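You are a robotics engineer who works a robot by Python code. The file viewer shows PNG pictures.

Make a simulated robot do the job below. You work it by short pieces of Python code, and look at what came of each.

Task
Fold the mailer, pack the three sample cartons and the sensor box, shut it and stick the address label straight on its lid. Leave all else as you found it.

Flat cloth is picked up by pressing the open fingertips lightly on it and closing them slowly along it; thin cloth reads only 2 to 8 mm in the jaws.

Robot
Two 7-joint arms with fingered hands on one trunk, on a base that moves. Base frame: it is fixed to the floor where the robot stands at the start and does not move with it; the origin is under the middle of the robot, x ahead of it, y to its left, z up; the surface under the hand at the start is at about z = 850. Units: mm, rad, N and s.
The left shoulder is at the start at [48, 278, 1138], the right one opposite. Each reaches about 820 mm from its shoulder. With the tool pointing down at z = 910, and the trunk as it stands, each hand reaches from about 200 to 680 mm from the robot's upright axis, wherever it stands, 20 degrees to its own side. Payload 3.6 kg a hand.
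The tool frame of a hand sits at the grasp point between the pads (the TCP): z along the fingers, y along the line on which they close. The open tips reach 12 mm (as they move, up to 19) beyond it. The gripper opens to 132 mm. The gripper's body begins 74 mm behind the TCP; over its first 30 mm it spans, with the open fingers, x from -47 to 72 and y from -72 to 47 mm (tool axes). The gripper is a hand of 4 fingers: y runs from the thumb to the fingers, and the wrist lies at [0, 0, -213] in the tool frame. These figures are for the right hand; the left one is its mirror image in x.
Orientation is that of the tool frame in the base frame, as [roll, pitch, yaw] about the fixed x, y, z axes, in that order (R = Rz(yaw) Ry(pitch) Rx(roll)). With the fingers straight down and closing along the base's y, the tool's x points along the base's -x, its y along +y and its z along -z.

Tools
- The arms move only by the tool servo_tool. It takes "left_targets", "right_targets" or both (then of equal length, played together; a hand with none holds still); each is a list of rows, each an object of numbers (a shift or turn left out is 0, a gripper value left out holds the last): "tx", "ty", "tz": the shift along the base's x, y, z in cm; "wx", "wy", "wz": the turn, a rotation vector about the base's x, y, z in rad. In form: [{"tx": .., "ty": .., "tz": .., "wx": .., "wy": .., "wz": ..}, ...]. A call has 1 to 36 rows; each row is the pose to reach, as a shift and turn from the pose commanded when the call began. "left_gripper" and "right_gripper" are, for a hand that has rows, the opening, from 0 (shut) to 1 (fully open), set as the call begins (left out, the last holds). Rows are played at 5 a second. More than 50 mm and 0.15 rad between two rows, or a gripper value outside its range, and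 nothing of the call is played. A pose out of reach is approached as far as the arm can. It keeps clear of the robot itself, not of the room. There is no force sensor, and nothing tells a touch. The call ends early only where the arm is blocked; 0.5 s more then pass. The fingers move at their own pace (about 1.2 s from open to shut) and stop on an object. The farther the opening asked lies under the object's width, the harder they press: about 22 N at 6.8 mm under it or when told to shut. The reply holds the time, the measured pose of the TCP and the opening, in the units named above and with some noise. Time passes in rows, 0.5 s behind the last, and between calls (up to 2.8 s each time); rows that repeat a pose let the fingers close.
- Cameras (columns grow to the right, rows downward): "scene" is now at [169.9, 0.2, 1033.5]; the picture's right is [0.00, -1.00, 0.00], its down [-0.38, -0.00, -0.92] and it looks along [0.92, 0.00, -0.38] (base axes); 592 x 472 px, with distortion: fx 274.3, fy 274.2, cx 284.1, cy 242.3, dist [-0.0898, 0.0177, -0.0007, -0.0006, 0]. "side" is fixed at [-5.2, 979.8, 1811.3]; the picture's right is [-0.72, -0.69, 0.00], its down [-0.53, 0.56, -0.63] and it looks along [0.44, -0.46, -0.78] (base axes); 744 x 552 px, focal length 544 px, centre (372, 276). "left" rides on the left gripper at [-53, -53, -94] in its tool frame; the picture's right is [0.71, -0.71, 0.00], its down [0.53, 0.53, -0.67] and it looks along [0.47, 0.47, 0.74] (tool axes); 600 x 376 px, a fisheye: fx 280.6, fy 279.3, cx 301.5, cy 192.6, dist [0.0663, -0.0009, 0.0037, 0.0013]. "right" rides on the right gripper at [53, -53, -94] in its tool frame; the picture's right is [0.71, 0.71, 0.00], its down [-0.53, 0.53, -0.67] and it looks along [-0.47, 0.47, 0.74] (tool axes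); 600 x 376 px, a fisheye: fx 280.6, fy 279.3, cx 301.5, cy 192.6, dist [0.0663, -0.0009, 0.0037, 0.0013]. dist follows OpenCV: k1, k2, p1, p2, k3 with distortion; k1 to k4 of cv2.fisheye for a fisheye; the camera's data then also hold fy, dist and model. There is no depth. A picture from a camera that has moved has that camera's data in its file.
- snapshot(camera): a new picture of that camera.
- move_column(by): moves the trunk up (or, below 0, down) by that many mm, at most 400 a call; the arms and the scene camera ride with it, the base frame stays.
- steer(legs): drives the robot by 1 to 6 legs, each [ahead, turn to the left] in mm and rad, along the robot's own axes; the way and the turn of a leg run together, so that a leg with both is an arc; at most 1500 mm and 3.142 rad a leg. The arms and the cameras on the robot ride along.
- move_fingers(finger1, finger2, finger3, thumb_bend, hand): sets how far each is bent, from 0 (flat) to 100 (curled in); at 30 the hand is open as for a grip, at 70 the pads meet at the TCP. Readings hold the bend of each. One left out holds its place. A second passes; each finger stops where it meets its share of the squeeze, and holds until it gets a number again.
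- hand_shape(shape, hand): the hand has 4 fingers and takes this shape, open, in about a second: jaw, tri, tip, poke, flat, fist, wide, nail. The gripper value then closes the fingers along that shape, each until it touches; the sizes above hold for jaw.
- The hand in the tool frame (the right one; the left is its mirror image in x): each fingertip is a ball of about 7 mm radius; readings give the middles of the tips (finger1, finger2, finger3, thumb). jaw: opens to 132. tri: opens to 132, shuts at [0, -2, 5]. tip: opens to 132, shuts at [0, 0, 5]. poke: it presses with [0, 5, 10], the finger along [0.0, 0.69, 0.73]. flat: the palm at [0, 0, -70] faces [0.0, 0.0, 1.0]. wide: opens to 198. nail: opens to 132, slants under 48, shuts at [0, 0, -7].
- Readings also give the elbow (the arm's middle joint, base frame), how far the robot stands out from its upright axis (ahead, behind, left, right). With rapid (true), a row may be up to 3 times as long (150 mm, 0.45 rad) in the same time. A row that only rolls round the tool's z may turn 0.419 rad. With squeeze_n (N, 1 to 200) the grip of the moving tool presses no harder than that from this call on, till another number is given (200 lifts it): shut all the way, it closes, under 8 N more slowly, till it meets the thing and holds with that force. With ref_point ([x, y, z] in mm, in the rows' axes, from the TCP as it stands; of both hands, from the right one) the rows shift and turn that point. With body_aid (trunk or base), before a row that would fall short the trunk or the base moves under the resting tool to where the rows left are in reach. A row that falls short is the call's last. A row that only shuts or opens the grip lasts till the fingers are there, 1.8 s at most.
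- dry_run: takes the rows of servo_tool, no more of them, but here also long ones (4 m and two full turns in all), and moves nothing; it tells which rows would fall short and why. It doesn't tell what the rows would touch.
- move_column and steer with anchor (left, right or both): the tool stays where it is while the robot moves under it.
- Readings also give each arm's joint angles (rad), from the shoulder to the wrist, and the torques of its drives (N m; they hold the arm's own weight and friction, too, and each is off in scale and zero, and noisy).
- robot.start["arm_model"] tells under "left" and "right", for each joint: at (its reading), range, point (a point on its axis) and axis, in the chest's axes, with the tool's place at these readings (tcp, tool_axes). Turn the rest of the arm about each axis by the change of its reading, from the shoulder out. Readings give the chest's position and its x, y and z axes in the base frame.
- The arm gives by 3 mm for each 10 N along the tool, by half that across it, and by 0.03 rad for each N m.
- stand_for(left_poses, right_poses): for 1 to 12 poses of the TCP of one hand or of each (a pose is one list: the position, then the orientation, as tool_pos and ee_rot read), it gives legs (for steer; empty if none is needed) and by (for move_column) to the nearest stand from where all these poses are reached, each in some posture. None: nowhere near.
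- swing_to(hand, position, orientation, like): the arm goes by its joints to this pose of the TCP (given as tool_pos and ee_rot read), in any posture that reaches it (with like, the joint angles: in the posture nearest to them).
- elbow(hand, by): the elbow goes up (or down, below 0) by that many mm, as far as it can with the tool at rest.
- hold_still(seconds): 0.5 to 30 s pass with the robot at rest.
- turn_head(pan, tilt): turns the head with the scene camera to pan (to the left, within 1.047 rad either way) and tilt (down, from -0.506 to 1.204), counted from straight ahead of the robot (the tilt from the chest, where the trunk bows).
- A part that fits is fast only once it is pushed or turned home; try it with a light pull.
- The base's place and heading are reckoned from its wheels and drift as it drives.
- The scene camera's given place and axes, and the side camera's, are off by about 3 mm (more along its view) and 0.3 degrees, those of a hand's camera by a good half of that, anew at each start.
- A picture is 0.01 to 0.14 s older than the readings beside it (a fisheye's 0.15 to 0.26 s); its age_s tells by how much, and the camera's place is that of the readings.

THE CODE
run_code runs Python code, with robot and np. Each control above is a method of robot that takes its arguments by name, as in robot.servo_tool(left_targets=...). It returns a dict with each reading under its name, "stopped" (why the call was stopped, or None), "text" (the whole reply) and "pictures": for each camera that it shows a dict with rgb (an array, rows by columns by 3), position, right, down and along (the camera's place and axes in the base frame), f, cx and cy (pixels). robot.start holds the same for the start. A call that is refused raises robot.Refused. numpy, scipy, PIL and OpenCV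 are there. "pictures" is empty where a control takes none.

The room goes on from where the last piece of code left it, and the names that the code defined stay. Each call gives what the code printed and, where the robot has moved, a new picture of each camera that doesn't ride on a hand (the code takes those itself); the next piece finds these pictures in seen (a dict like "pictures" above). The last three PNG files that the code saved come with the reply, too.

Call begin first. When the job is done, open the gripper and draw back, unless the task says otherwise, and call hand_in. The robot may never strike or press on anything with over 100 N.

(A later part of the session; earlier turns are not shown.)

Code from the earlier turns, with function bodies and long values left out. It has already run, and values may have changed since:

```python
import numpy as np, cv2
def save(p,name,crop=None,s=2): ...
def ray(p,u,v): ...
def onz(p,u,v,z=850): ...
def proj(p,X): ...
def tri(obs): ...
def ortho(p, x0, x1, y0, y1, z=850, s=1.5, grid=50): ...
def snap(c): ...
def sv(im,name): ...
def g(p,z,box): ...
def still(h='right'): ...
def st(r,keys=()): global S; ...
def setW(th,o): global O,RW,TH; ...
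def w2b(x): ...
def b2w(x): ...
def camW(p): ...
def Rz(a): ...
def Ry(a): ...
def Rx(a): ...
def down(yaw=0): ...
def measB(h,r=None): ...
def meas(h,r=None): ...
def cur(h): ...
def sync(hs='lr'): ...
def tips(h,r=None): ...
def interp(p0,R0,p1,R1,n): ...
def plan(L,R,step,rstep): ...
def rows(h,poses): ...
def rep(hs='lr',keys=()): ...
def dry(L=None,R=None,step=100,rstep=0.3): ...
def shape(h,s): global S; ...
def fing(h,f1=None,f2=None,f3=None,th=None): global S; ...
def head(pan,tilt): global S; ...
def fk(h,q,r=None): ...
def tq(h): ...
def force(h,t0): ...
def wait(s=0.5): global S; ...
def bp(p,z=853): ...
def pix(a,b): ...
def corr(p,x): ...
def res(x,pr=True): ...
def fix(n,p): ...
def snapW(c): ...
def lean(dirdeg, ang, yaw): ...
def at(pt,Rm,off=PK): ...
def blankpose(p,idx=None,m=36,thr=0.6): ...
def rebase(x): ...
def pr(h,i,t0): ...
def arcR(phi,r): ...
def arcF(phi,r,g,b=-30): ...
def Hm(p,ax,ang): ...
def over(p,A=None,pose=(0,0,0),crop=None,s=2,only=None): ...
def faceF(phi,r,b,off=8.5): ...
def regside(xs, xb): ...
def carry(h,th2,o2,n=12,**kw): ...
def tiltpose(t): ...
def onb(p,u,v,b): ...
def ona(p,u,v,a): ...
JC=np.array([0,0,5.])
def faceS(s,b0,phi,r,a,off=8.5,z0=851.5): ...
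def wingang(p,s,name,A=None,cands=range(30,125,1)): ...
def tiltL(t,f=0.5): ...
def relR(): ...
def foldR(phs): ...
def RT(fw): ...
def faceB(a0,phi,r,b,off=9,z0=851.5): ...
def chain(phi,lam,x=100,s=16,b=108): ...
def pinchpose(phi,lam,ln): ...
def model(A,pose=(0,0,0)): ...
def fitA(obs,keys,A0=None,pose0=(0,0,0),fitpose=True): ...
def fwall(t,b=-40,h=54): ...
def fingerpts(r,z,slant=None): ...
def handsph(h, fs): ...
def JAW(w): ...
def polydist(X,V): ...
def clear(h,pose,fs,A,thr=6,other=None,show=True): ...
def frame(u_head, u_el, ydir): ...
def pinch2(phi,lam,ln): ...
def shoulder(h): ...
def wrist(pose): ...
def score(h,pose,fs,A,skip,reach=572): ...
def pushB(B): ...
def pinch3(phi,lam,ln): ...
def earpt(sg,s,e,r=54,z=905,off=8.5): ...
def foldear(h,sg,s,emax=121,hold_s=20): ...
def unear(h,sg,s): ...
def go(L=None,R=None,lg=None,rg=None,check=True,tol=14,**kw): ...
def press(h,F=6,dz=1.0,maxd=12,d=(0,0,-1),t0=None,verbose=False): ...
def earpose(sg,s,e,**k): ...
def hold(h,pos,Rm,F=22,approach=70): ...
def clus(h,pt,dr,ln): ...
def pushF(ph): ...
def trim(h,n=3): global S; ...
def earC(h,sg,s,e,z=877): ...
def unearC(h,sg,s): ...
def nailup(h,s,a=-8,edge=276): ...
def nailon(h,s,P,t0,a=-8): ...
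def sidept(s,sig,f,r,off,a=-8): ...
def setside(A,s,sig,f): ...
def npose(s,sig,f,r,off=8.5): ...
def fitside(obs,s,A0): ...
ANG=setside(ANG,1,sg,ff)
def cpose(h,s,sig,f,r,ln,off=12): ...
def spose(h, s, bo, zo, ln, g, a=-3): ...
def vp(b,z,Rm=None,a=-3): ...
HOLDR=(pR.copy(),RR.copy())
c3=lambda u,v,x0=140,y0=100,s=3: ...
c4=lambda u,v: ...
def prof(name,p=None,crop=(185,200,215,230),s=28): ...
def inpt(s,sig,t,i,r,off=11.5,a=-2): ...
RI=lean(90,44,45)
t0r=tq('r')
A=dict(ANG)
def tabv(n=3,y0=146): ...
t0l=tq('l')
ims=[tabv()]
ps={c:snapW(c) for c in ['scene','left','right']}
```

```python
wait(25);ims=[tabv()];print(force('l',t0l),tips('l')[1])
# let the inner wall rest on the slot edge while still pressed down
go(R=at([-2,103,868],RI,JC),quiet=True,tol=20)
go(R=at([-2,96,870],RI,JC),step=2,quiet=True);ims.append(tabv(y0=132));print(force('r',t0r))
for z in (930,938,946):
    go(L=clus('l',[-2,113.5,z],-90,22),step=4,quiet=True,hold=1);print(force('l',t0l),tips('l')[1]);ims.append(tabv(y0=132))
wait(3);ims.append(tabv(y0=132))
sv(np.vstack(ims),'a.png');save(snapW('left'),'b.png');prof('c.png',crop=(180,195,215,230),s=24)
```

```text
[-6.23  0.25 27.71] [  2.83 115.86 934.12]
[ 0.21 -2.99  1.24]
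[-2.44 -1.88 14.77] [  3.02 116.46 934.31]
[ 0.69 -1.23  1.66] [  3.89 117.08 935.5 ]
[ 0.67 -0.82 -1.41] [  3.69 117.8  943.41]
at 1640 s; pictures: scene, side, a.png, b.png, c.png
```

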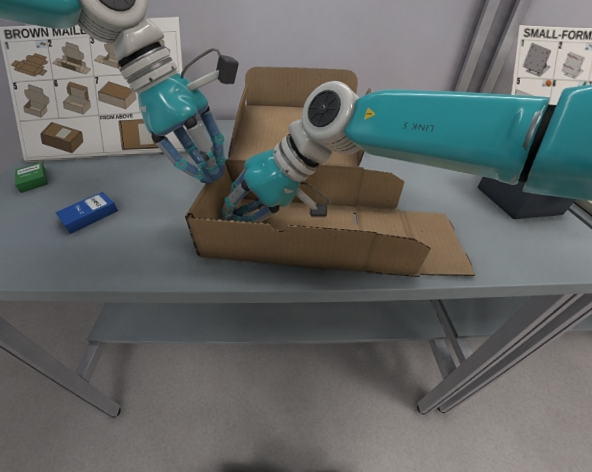

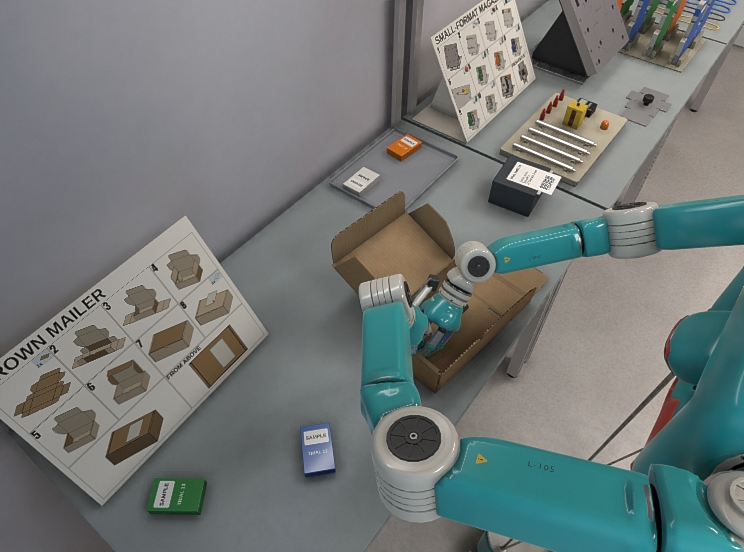

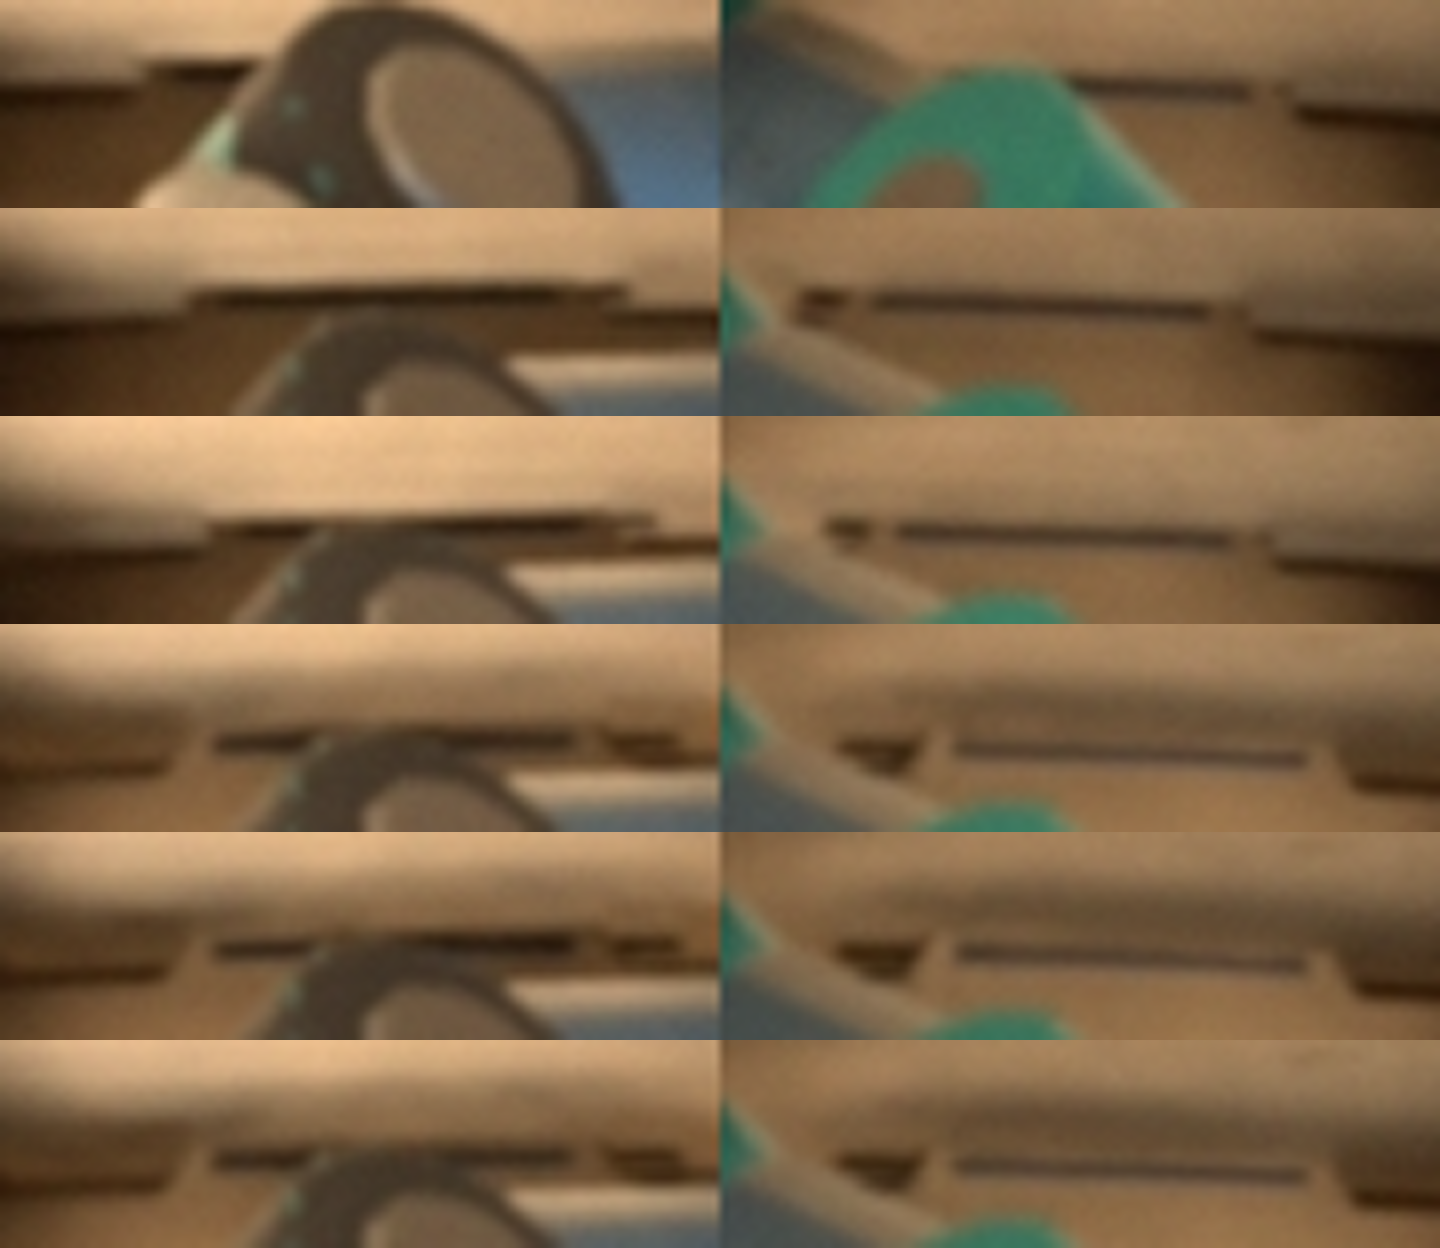

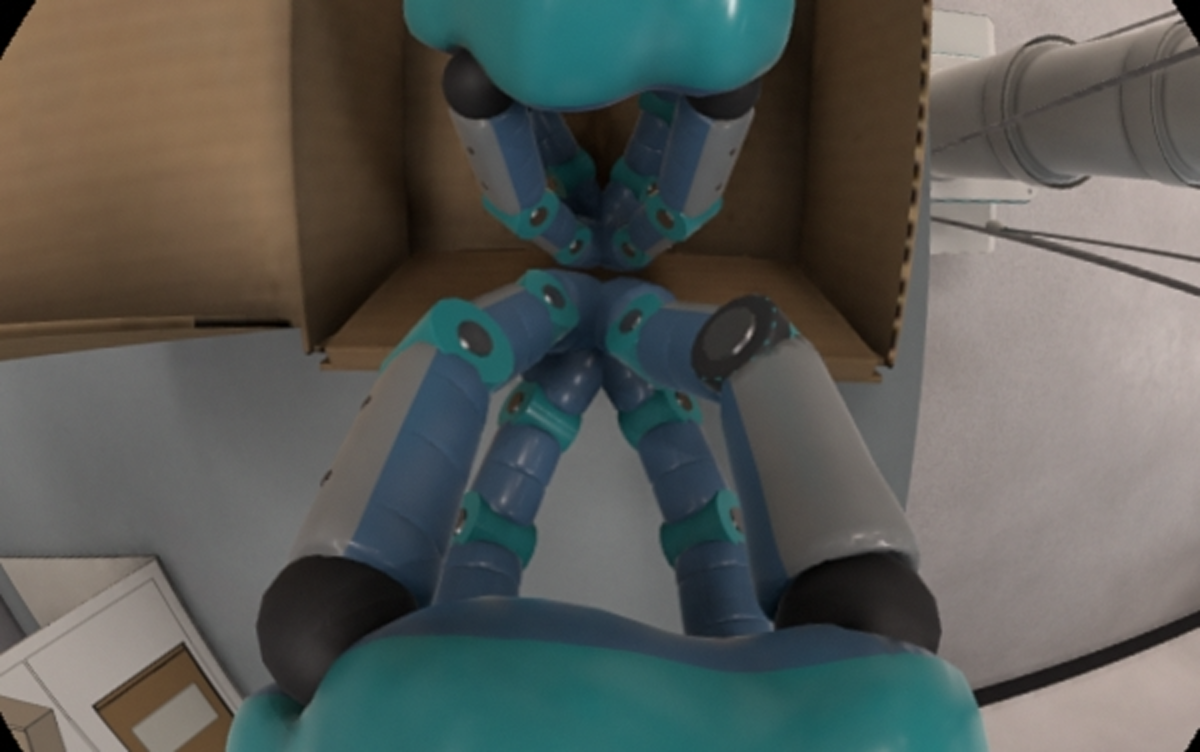

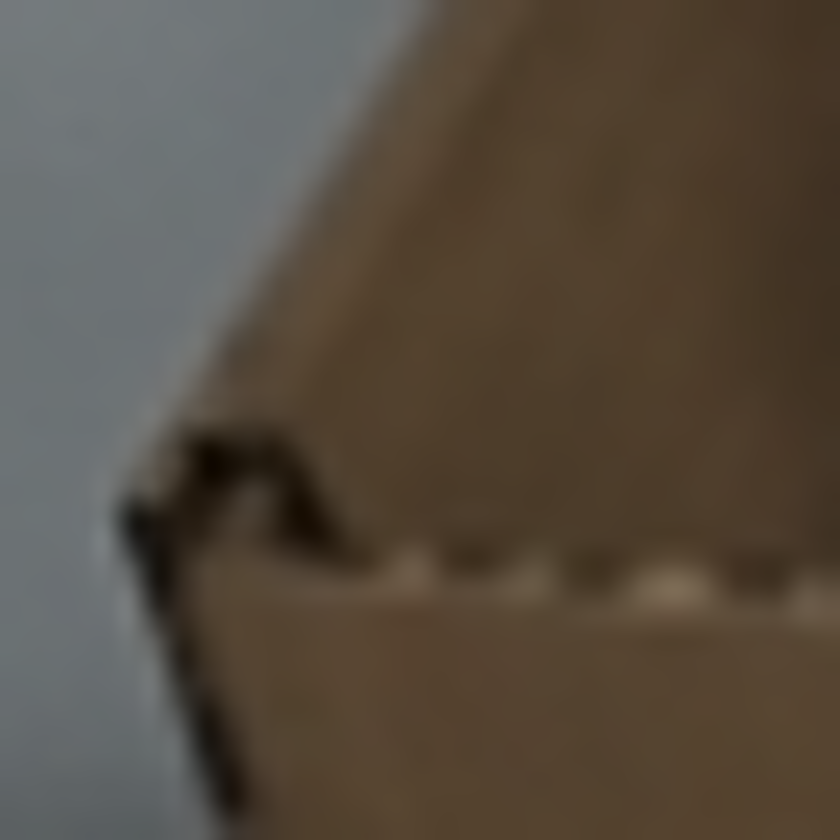

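```python
go(L=clus('l',[-2,117,944],-90,22),quiet=True);t0l=tq('l')
press('l',5,dz=1.5,maxd=14,t0=t0l)
go(R=[at([-2,80,876],RI,JC),at([-2,45,895],RI,JC),at([-2,10,900],RI,JC)],step=10,quiet=True,hold=2)
ps0={c:snapW(c) for c in ['scene','left','right']}
go(L=clus('l',[-2,117,955],-90,22),step=4,quiet=True,hold=3)
ps={c:snapW(c) for c in ['scene','left','right']}
A=dict(ANG);A.update(sL=86,tL=65,iL=95)
sv(np.hstack([over(q['scene'],A,pose=(1,6,0),crop=(160,130,280,270),s=6) for q in (ps0,ps)]),'b.png');sv(over(ps['left'],A,pose=(1,6,0)),'a.png');prof('c.png',crop=(175,195,210,230),s=24)
```

```text
press l at [ -2.   118.87 941.14] meas [  0.8  119.26 943.9 ] F [-1.5   0.18  8.99]
at 1648 s; pictures: scene, side, b.png, a.png, c.png
```

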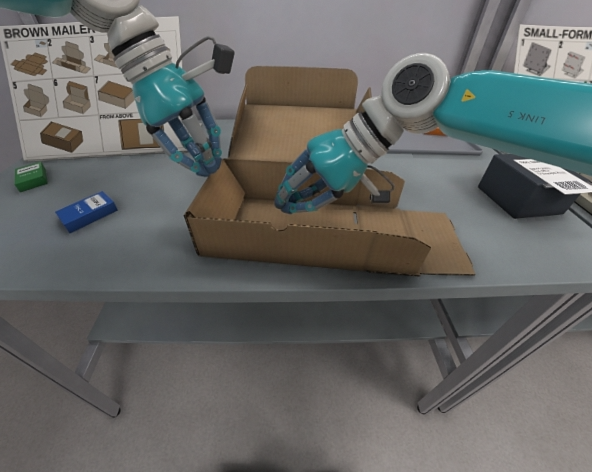

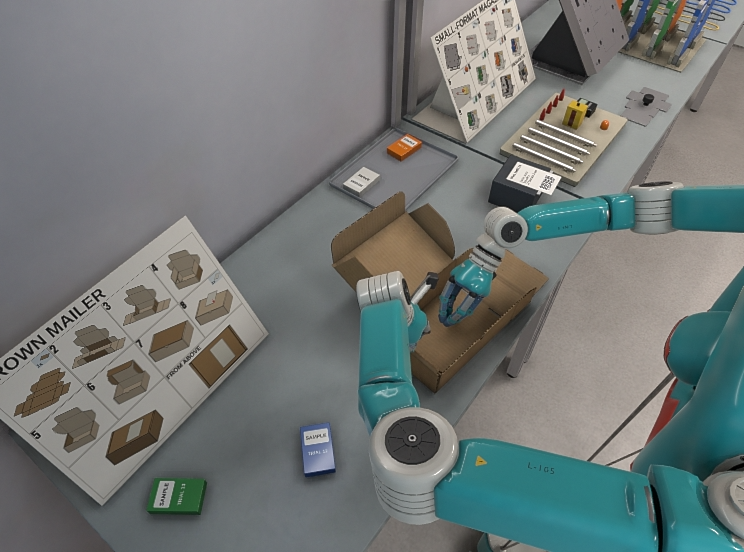

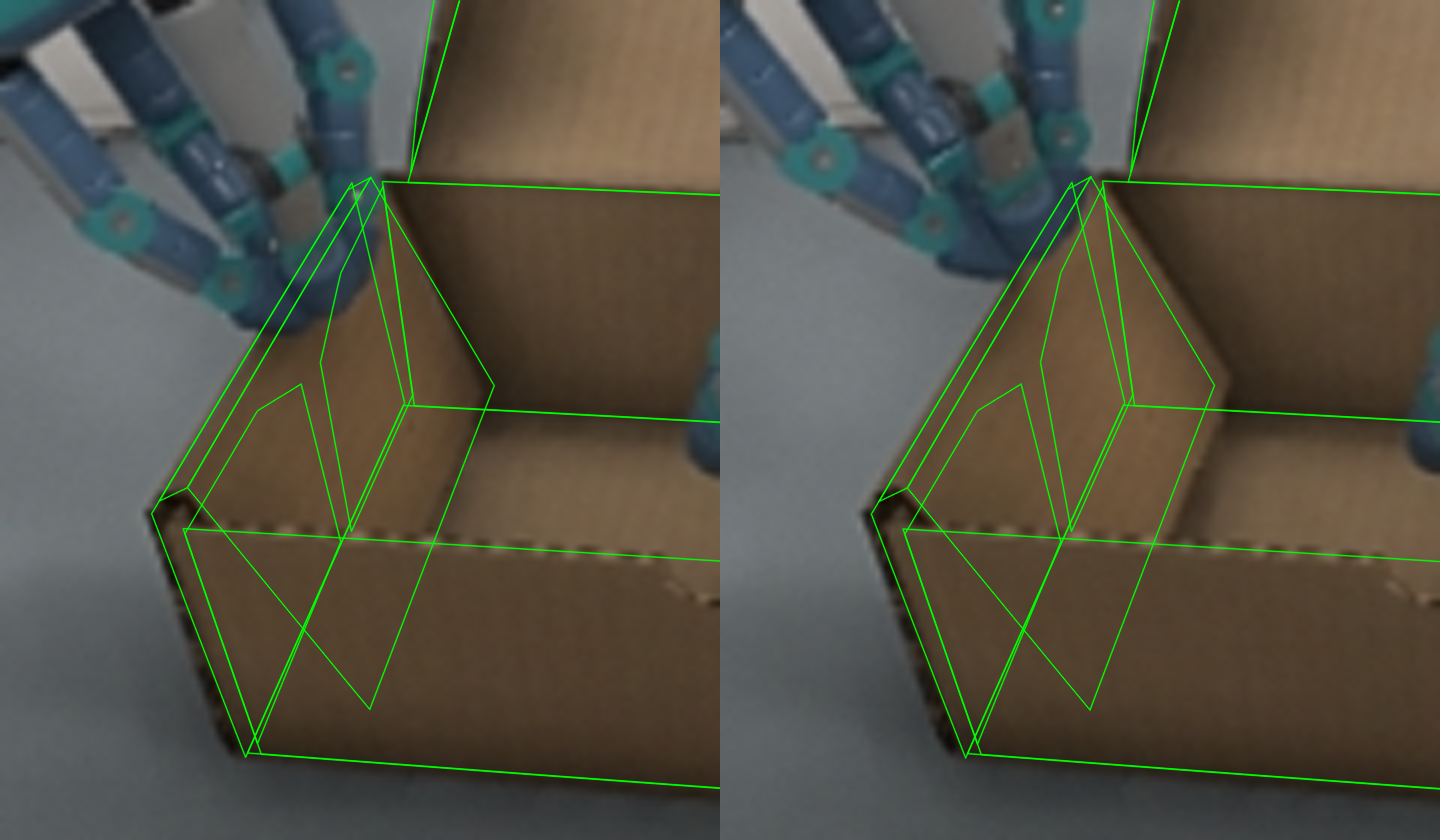

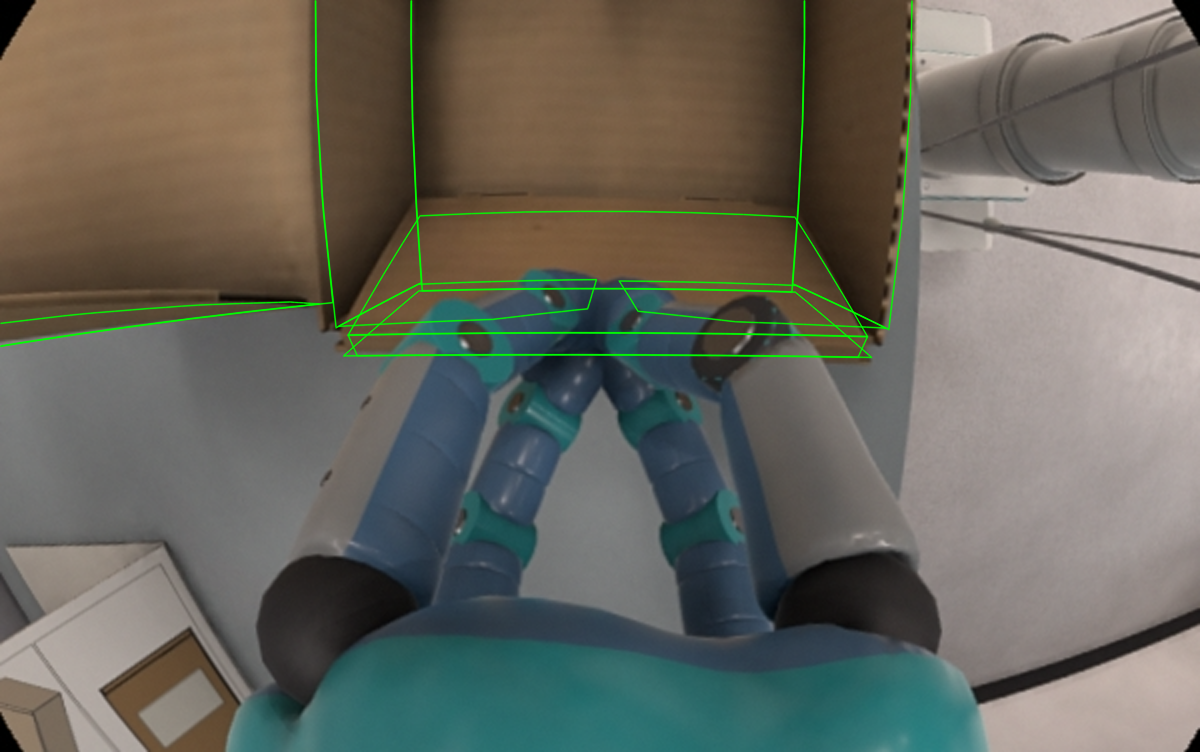

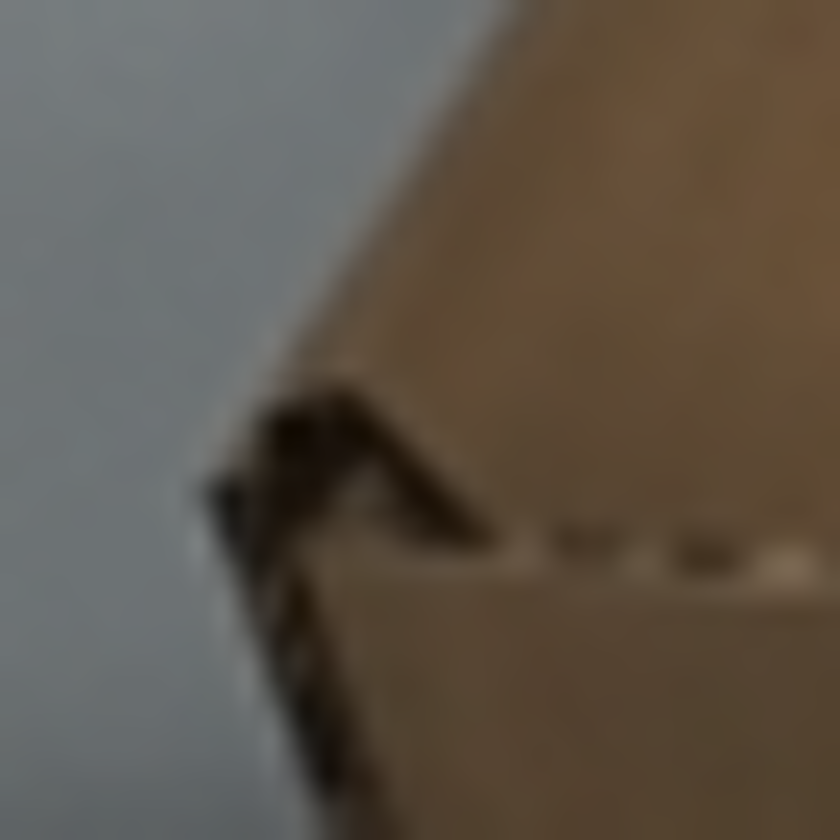

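```python
go(R=at([8,-10,905],HOLDR[1],JC),step=12,quiet=True)
p=at([12,-20,864],HOLDR[1],JC)
go(R=[(p[0]+[0,0,20],p[1]),(p[0]+[0,0,6],p[1])],step=10,quiet=True)
press('r',24,dz=2,maxd=24)
go(L=clus('l',[-2,150,975],-90,22),step=10,quiet=True,hold=2)
ps={c:snapW(c) for c in ['scene','left','right']}
A=dict(ANG);A.update(sL=87,tL=58,iL=95)
sv(over(ps['scene'],A,pose=(1,8,0),crop=(140,60,500,300),s=3),'b.png');sv(over(ps['left'],A,pose=(1,8,0),crop=(130,0,470,190),s=4),'a.png');save(ps['left'],'c.png',crop=(130,0,470,190),s=4)
```

```text
press r at [ 12.   -21.71 852.7 ] meas [ 11.18 -20.78 866.5 ] F [-3.91 -6.48 27.53]
at 1659 s; pictures: scene, side, b.png, a.png, c.png
```

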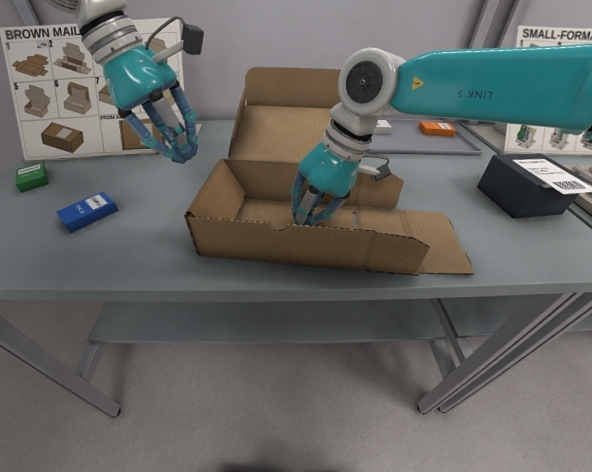

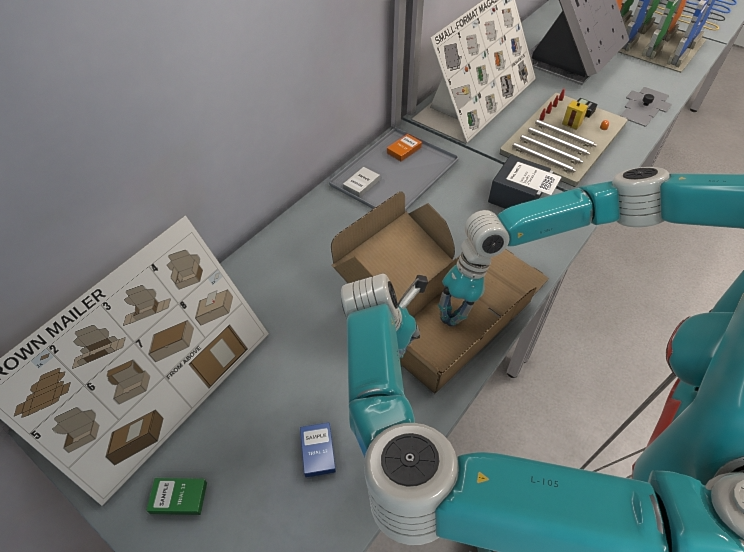

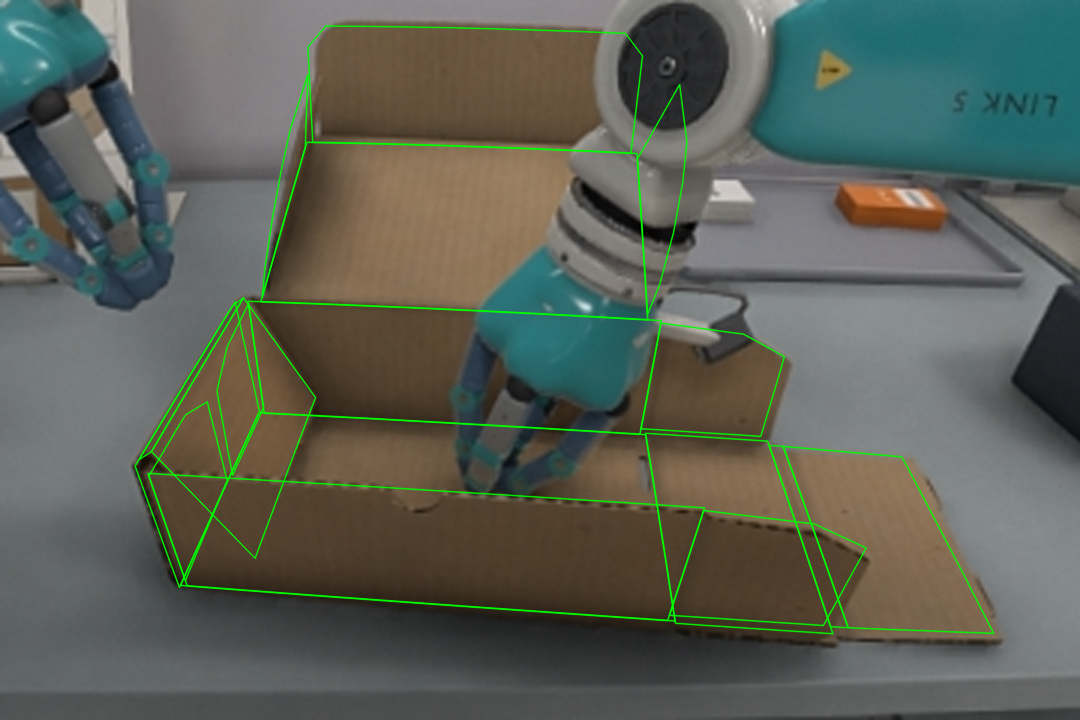

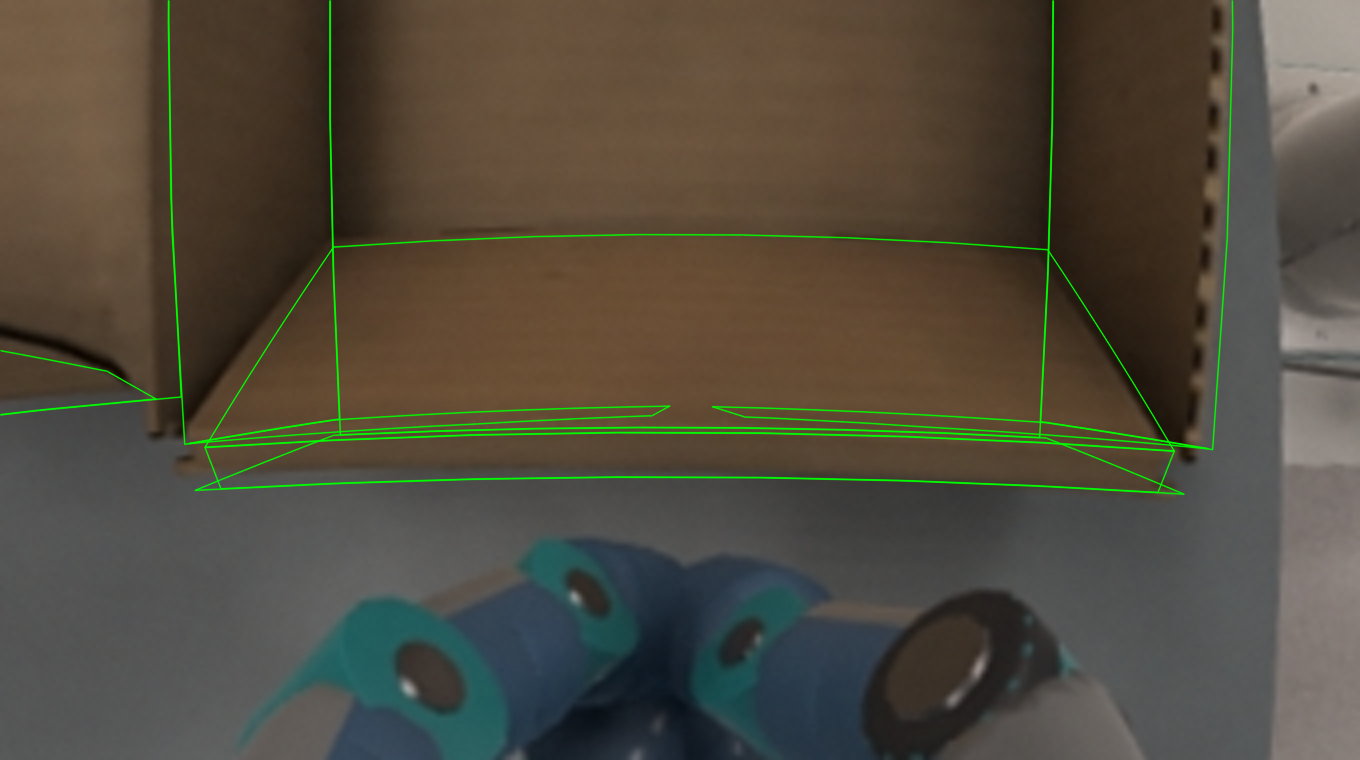

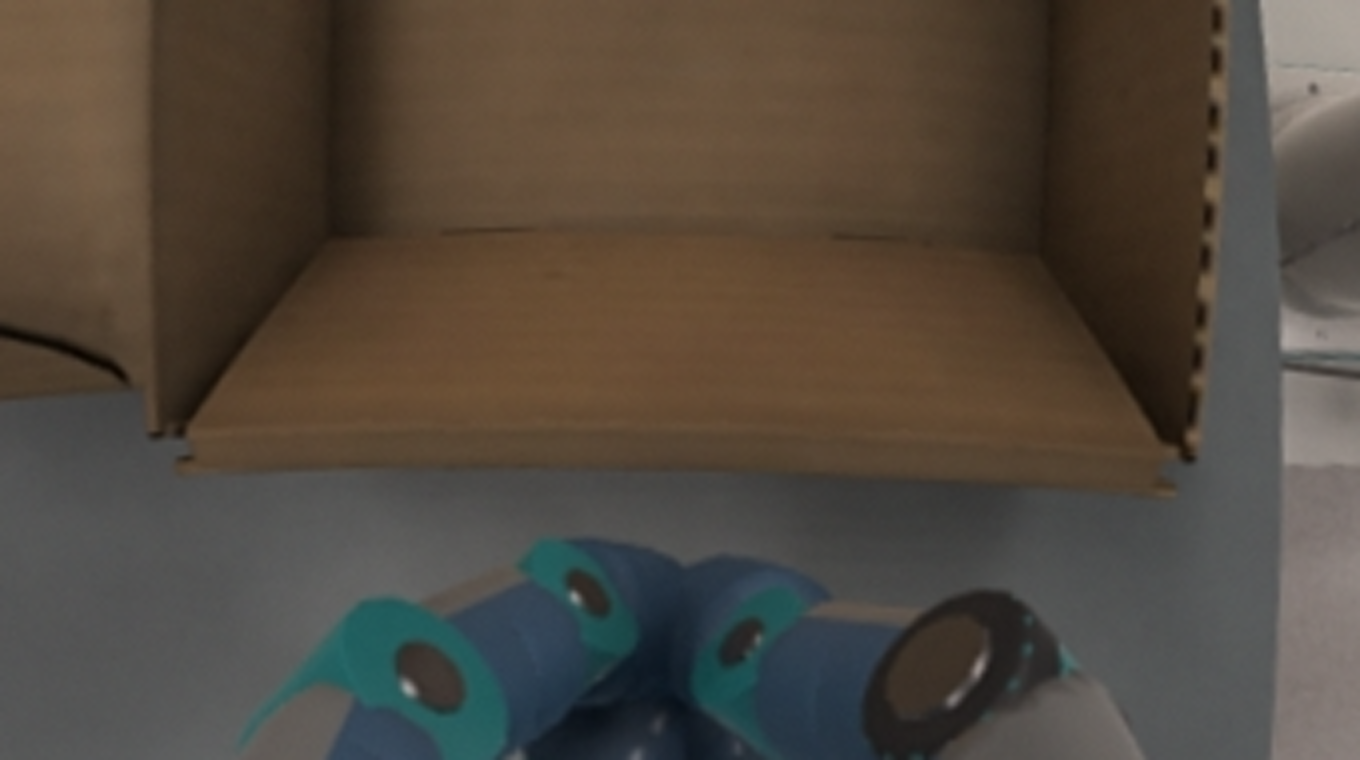

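```python
cl=lambda u,v:c3(u,v,130,0,4)
p=ps['scene'];q=ps['left']
obs=[(p,'iR',1,c4(1001,641)),(p,'iR',2,c4(911,459)),(p,'F',0,c4(184,588)),(p,'eFR',2,c4(868,560)),(p,'eBR',2,c4(791,362)),(p,'F',1,c4(147,472)),
 (q,'F',1,cl(1188,458)),(q,'B',1,cl(165,433)),(q,'sL',1,cl(1174,490)),(q,'sL',2,cl(180,464)),(q,'iL',0,cl(1160,442)),(q,'iL',3,cl(190,430)),(q,'iL',1,cl(1040,256)),(q,'iL',2,cl(330,240))]
x=fitA(obs,['F','B','sL','tL','iL'],A,pose0=np.array([1,8,-1.]))
A.update(zip(['F','B','sL','tL','iL'],x[3:]))
sv(over(p,A,pose=x[:3],crop=(140,60,500,300),s=3),'b.png');sv(over(q,A,pose=x[:3],crop=(130,0,470,190),s=4),'a.png')
print(model(A,x[:3])['iL'])
```

```text
fit [ 0.36  7.55 -1.28 86.6  87.08 88.4  56.32 97.27] res [-1.7  0.8 -0.9  1.5  0.5 -1.9 -1.  -2.3 -0.6 -0.7  0.1 -1.4  1.1 -0.5  0.1 -0.5 -0.5 -0.1  0.1  0.3  0.7  0.9  0.2 -1.9 -0.1  0.2 -0.3 -0.1]
[[-70.55 124.3  930.88]
 [-68.81  90.44 867.32]
 [ 73.16  87.27 867.32]
 [ 76.41 121.03 930.88]]
at 1659 s; pictures: b.png, a.png
```

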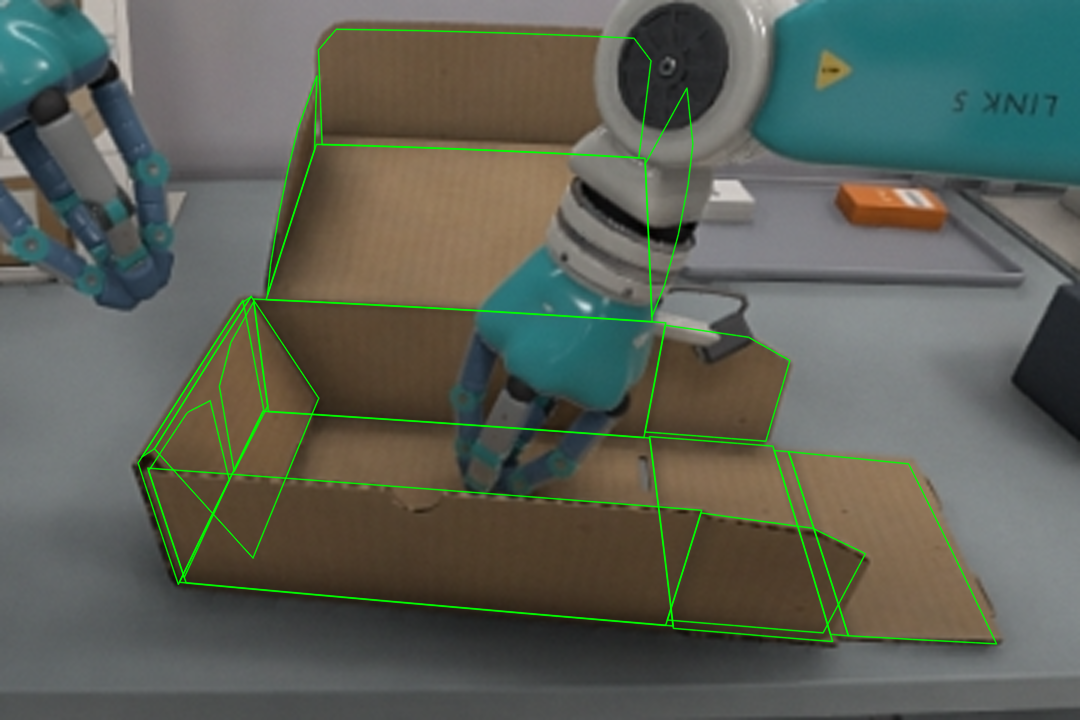

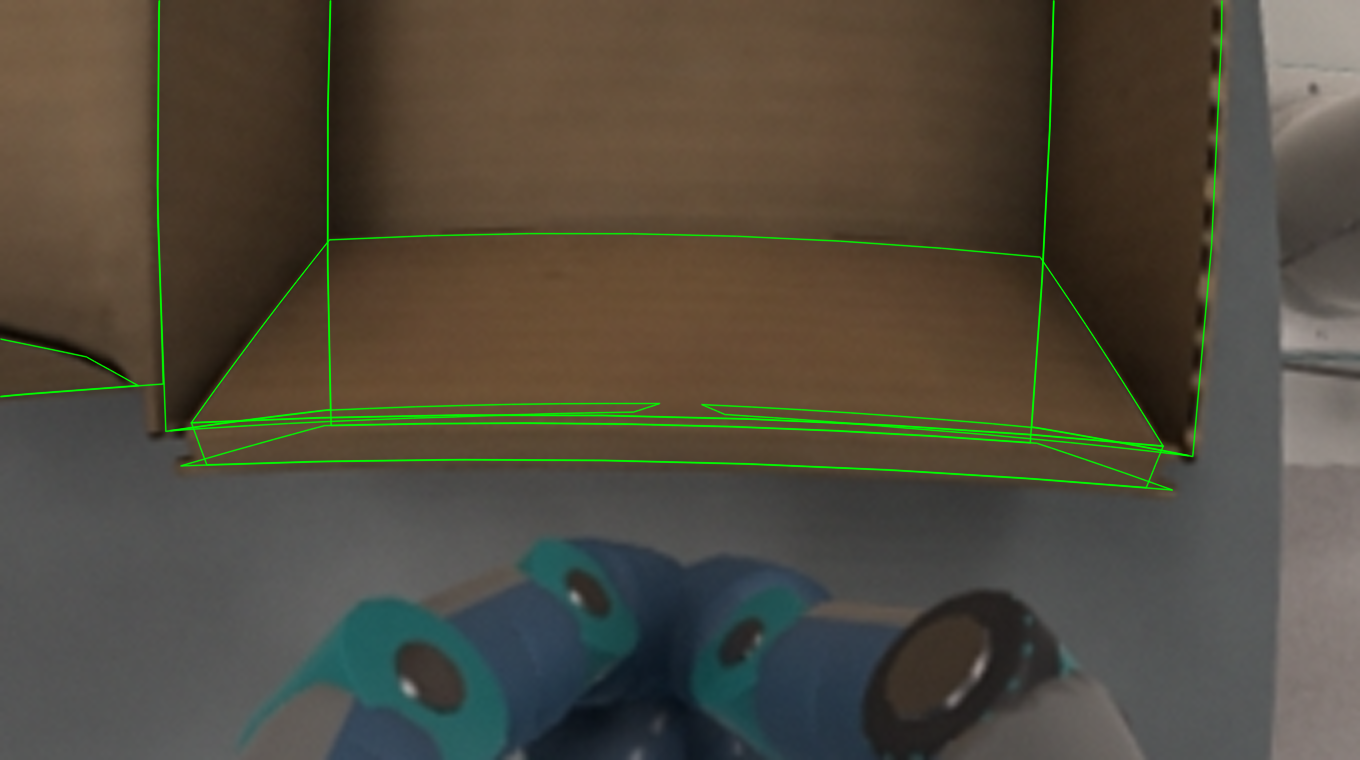

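```python
rebase(x[:3]);ANG.update(F=86.5,B=87.3,lid=-68.5)
def topp(b,z,h='l',s=1,a=-2,ln=22):  # (b,z): middle of the two outer fingertips
    l=np.radians(ln);return clus(h,[a,s*(b-4.95*np.cos(l)),z+4.95*np.sin(l)],-90*s,ln)
go(L=topp(113,950),step=10,quiet=True);go(L=topp(113,943),step=4,quiet=True,hold=1);t0l=tq('l');print(tips('l')[1:3])
z=941;b=113
for k in range(14):
    go(L=topp(b,z),quiet=True,tol=25);f=force('l',t0l);print(b,z,tips('l')[1],f)
    if f[2]<8: z-=2
    else:
        b+=2.5
        if f[2]<14: z-=1
        elif f[2]>20: z+=1
    if b>126: break
ps={c:snapW(c) for c in ['scene','left','right']}
A=dict(ANG);A.update(sL=80,tL=80,iL=45)
sv(over(ps['scene'],A,crop=(160,130,280,270),s=6),'b.png');sv(over(ps['left'],A),'a.png');prof('c.png',crop=(170,195,215,230),s=24)
```

```text
[[  4.08 112.52 942.33]
 [ -2.99 112.29 941.5 ]]
113 941 [  2.88 112.77 940.33] [-0.36 -0.06  1.08]
113 939 [  3.61 111.79 938.73] [0.15 0.05 0.71]
113 937 [  3.02 111.27 936.73] [-0.47 -0.2   2.41]
113 935 [  4.22 111.2  934.93] [-0.34 -1.82  2.69]
113 933 [  3.56 109.98 934.03] [-0.25 -2.14  4.95]
113 931 [  3.56 109.98 933.83] [-1.25 -2.47  8.67]
115.5 930 [  3.56 110.16 933.83] [-2.27 -5.75  9.6 ]
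118.0 929 [  4.24 110.76 935.02] [-1.59 -9.47 10.44]
120.5 928 [  4.22 111.21 935.11] [ -1.3 -11.3  12.5]
123.0 927 [  4.63 114.31 934.  ] [ -1.49 -13.22  15.04]
125.5 927 [  4.17 116.6  935.1 ] [ -1.37 -14.47  13.58]
at 1668 s; pictures: scene, side, b.png, a.png, c.png
```

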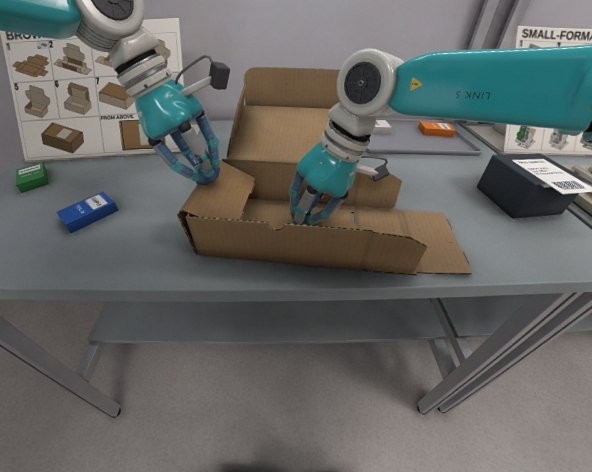

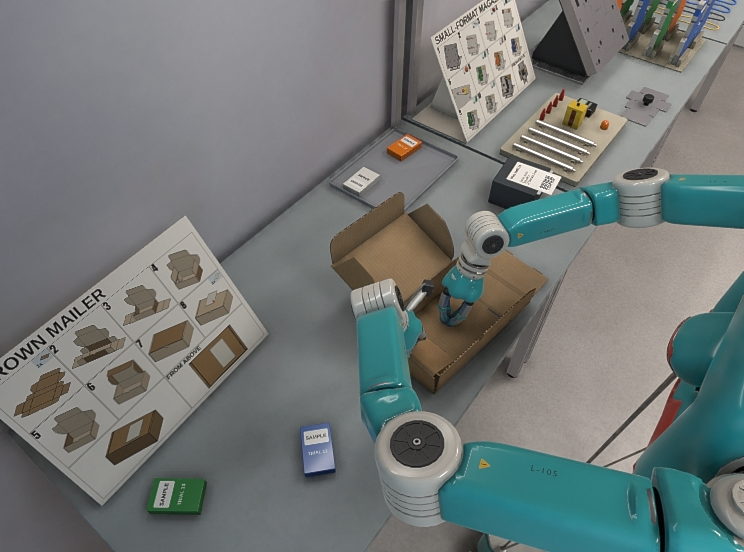

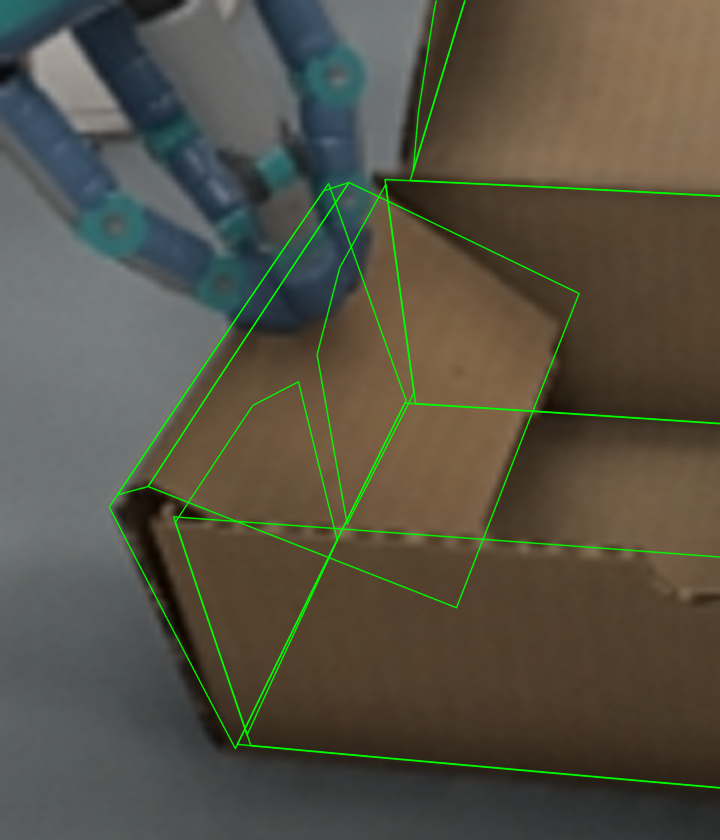

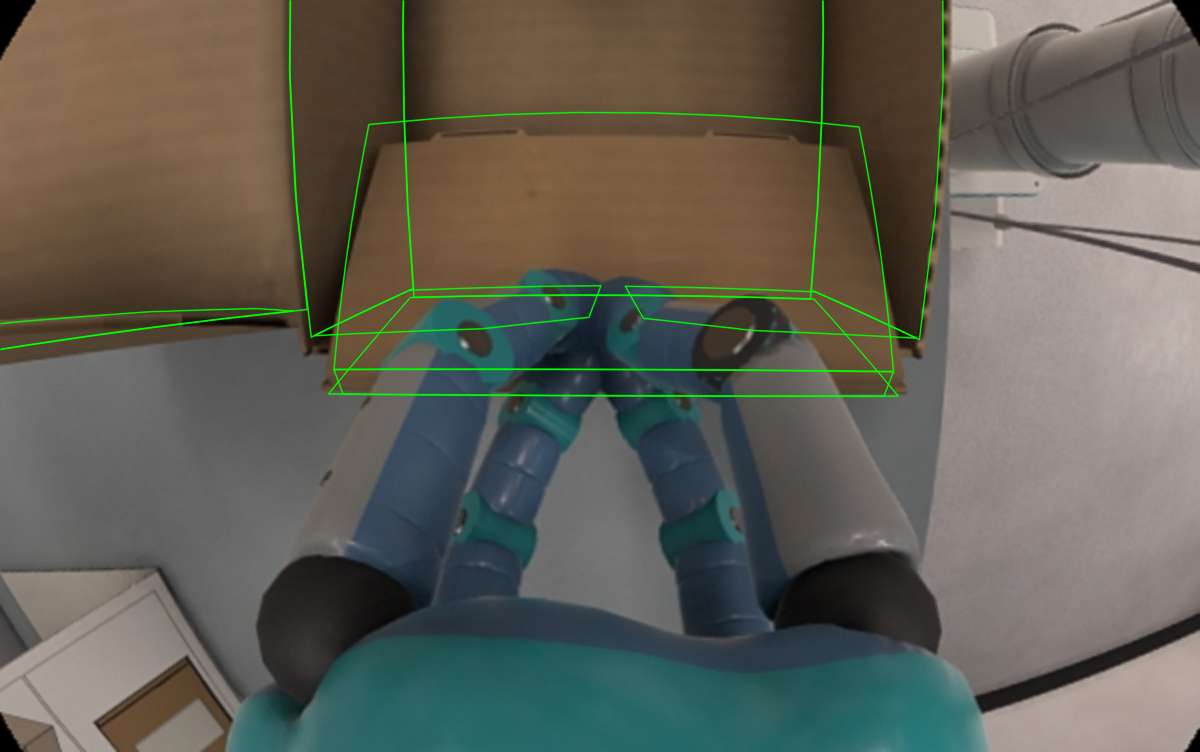

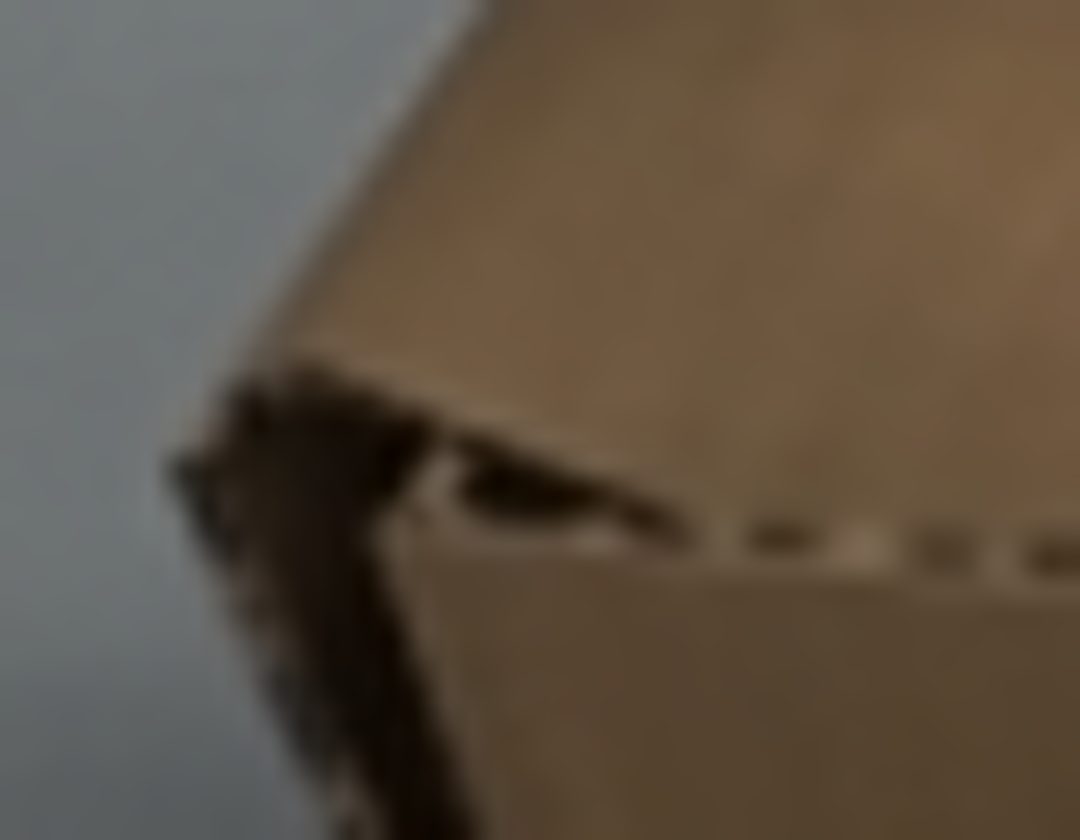

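```python
b=125.5;z=927
for k in range(12):
    b=min(b+2.5,137)
    go(L=topp(b,z),quiet=True,tol=25);f=force('l',t0l);print(b,z,tips('l')[1],f)
    if f[2]<17: z-=1.5
    elif f[2]>24: z+=1
    if tips('l')[1][1]>131: break
ps={c:snapW(c) for c in ['scene','left','right']}
A=dict(ANG);A.update(sL=74,tL=90,iL=20)
sv(over(ps['scene'],A,pose=(0,3,0),crop=(160,130,280,270),s=6),'b.png');sv(over(ps['left'],A,pose=(0,3,0)),'a.png');prof('c.png',crop=(165,195,210,230),s=24)
```

```text
128.0 927 [  4.25 124.25 934.72] [-1.96 -5.67 18.19]
130.5 927 [  4.8  126.05 935.91] [-1.75 -6.78 17.73]
133.0 927 [  3.69 126.79 936.01] [-1.4  -8.   17.27]
135.5 927 [  5.35 131.46 936.51] [-3.01 -5.53 17.69]
at 1670 s; pictures: scene, side, b.png, a.png, c.png
```

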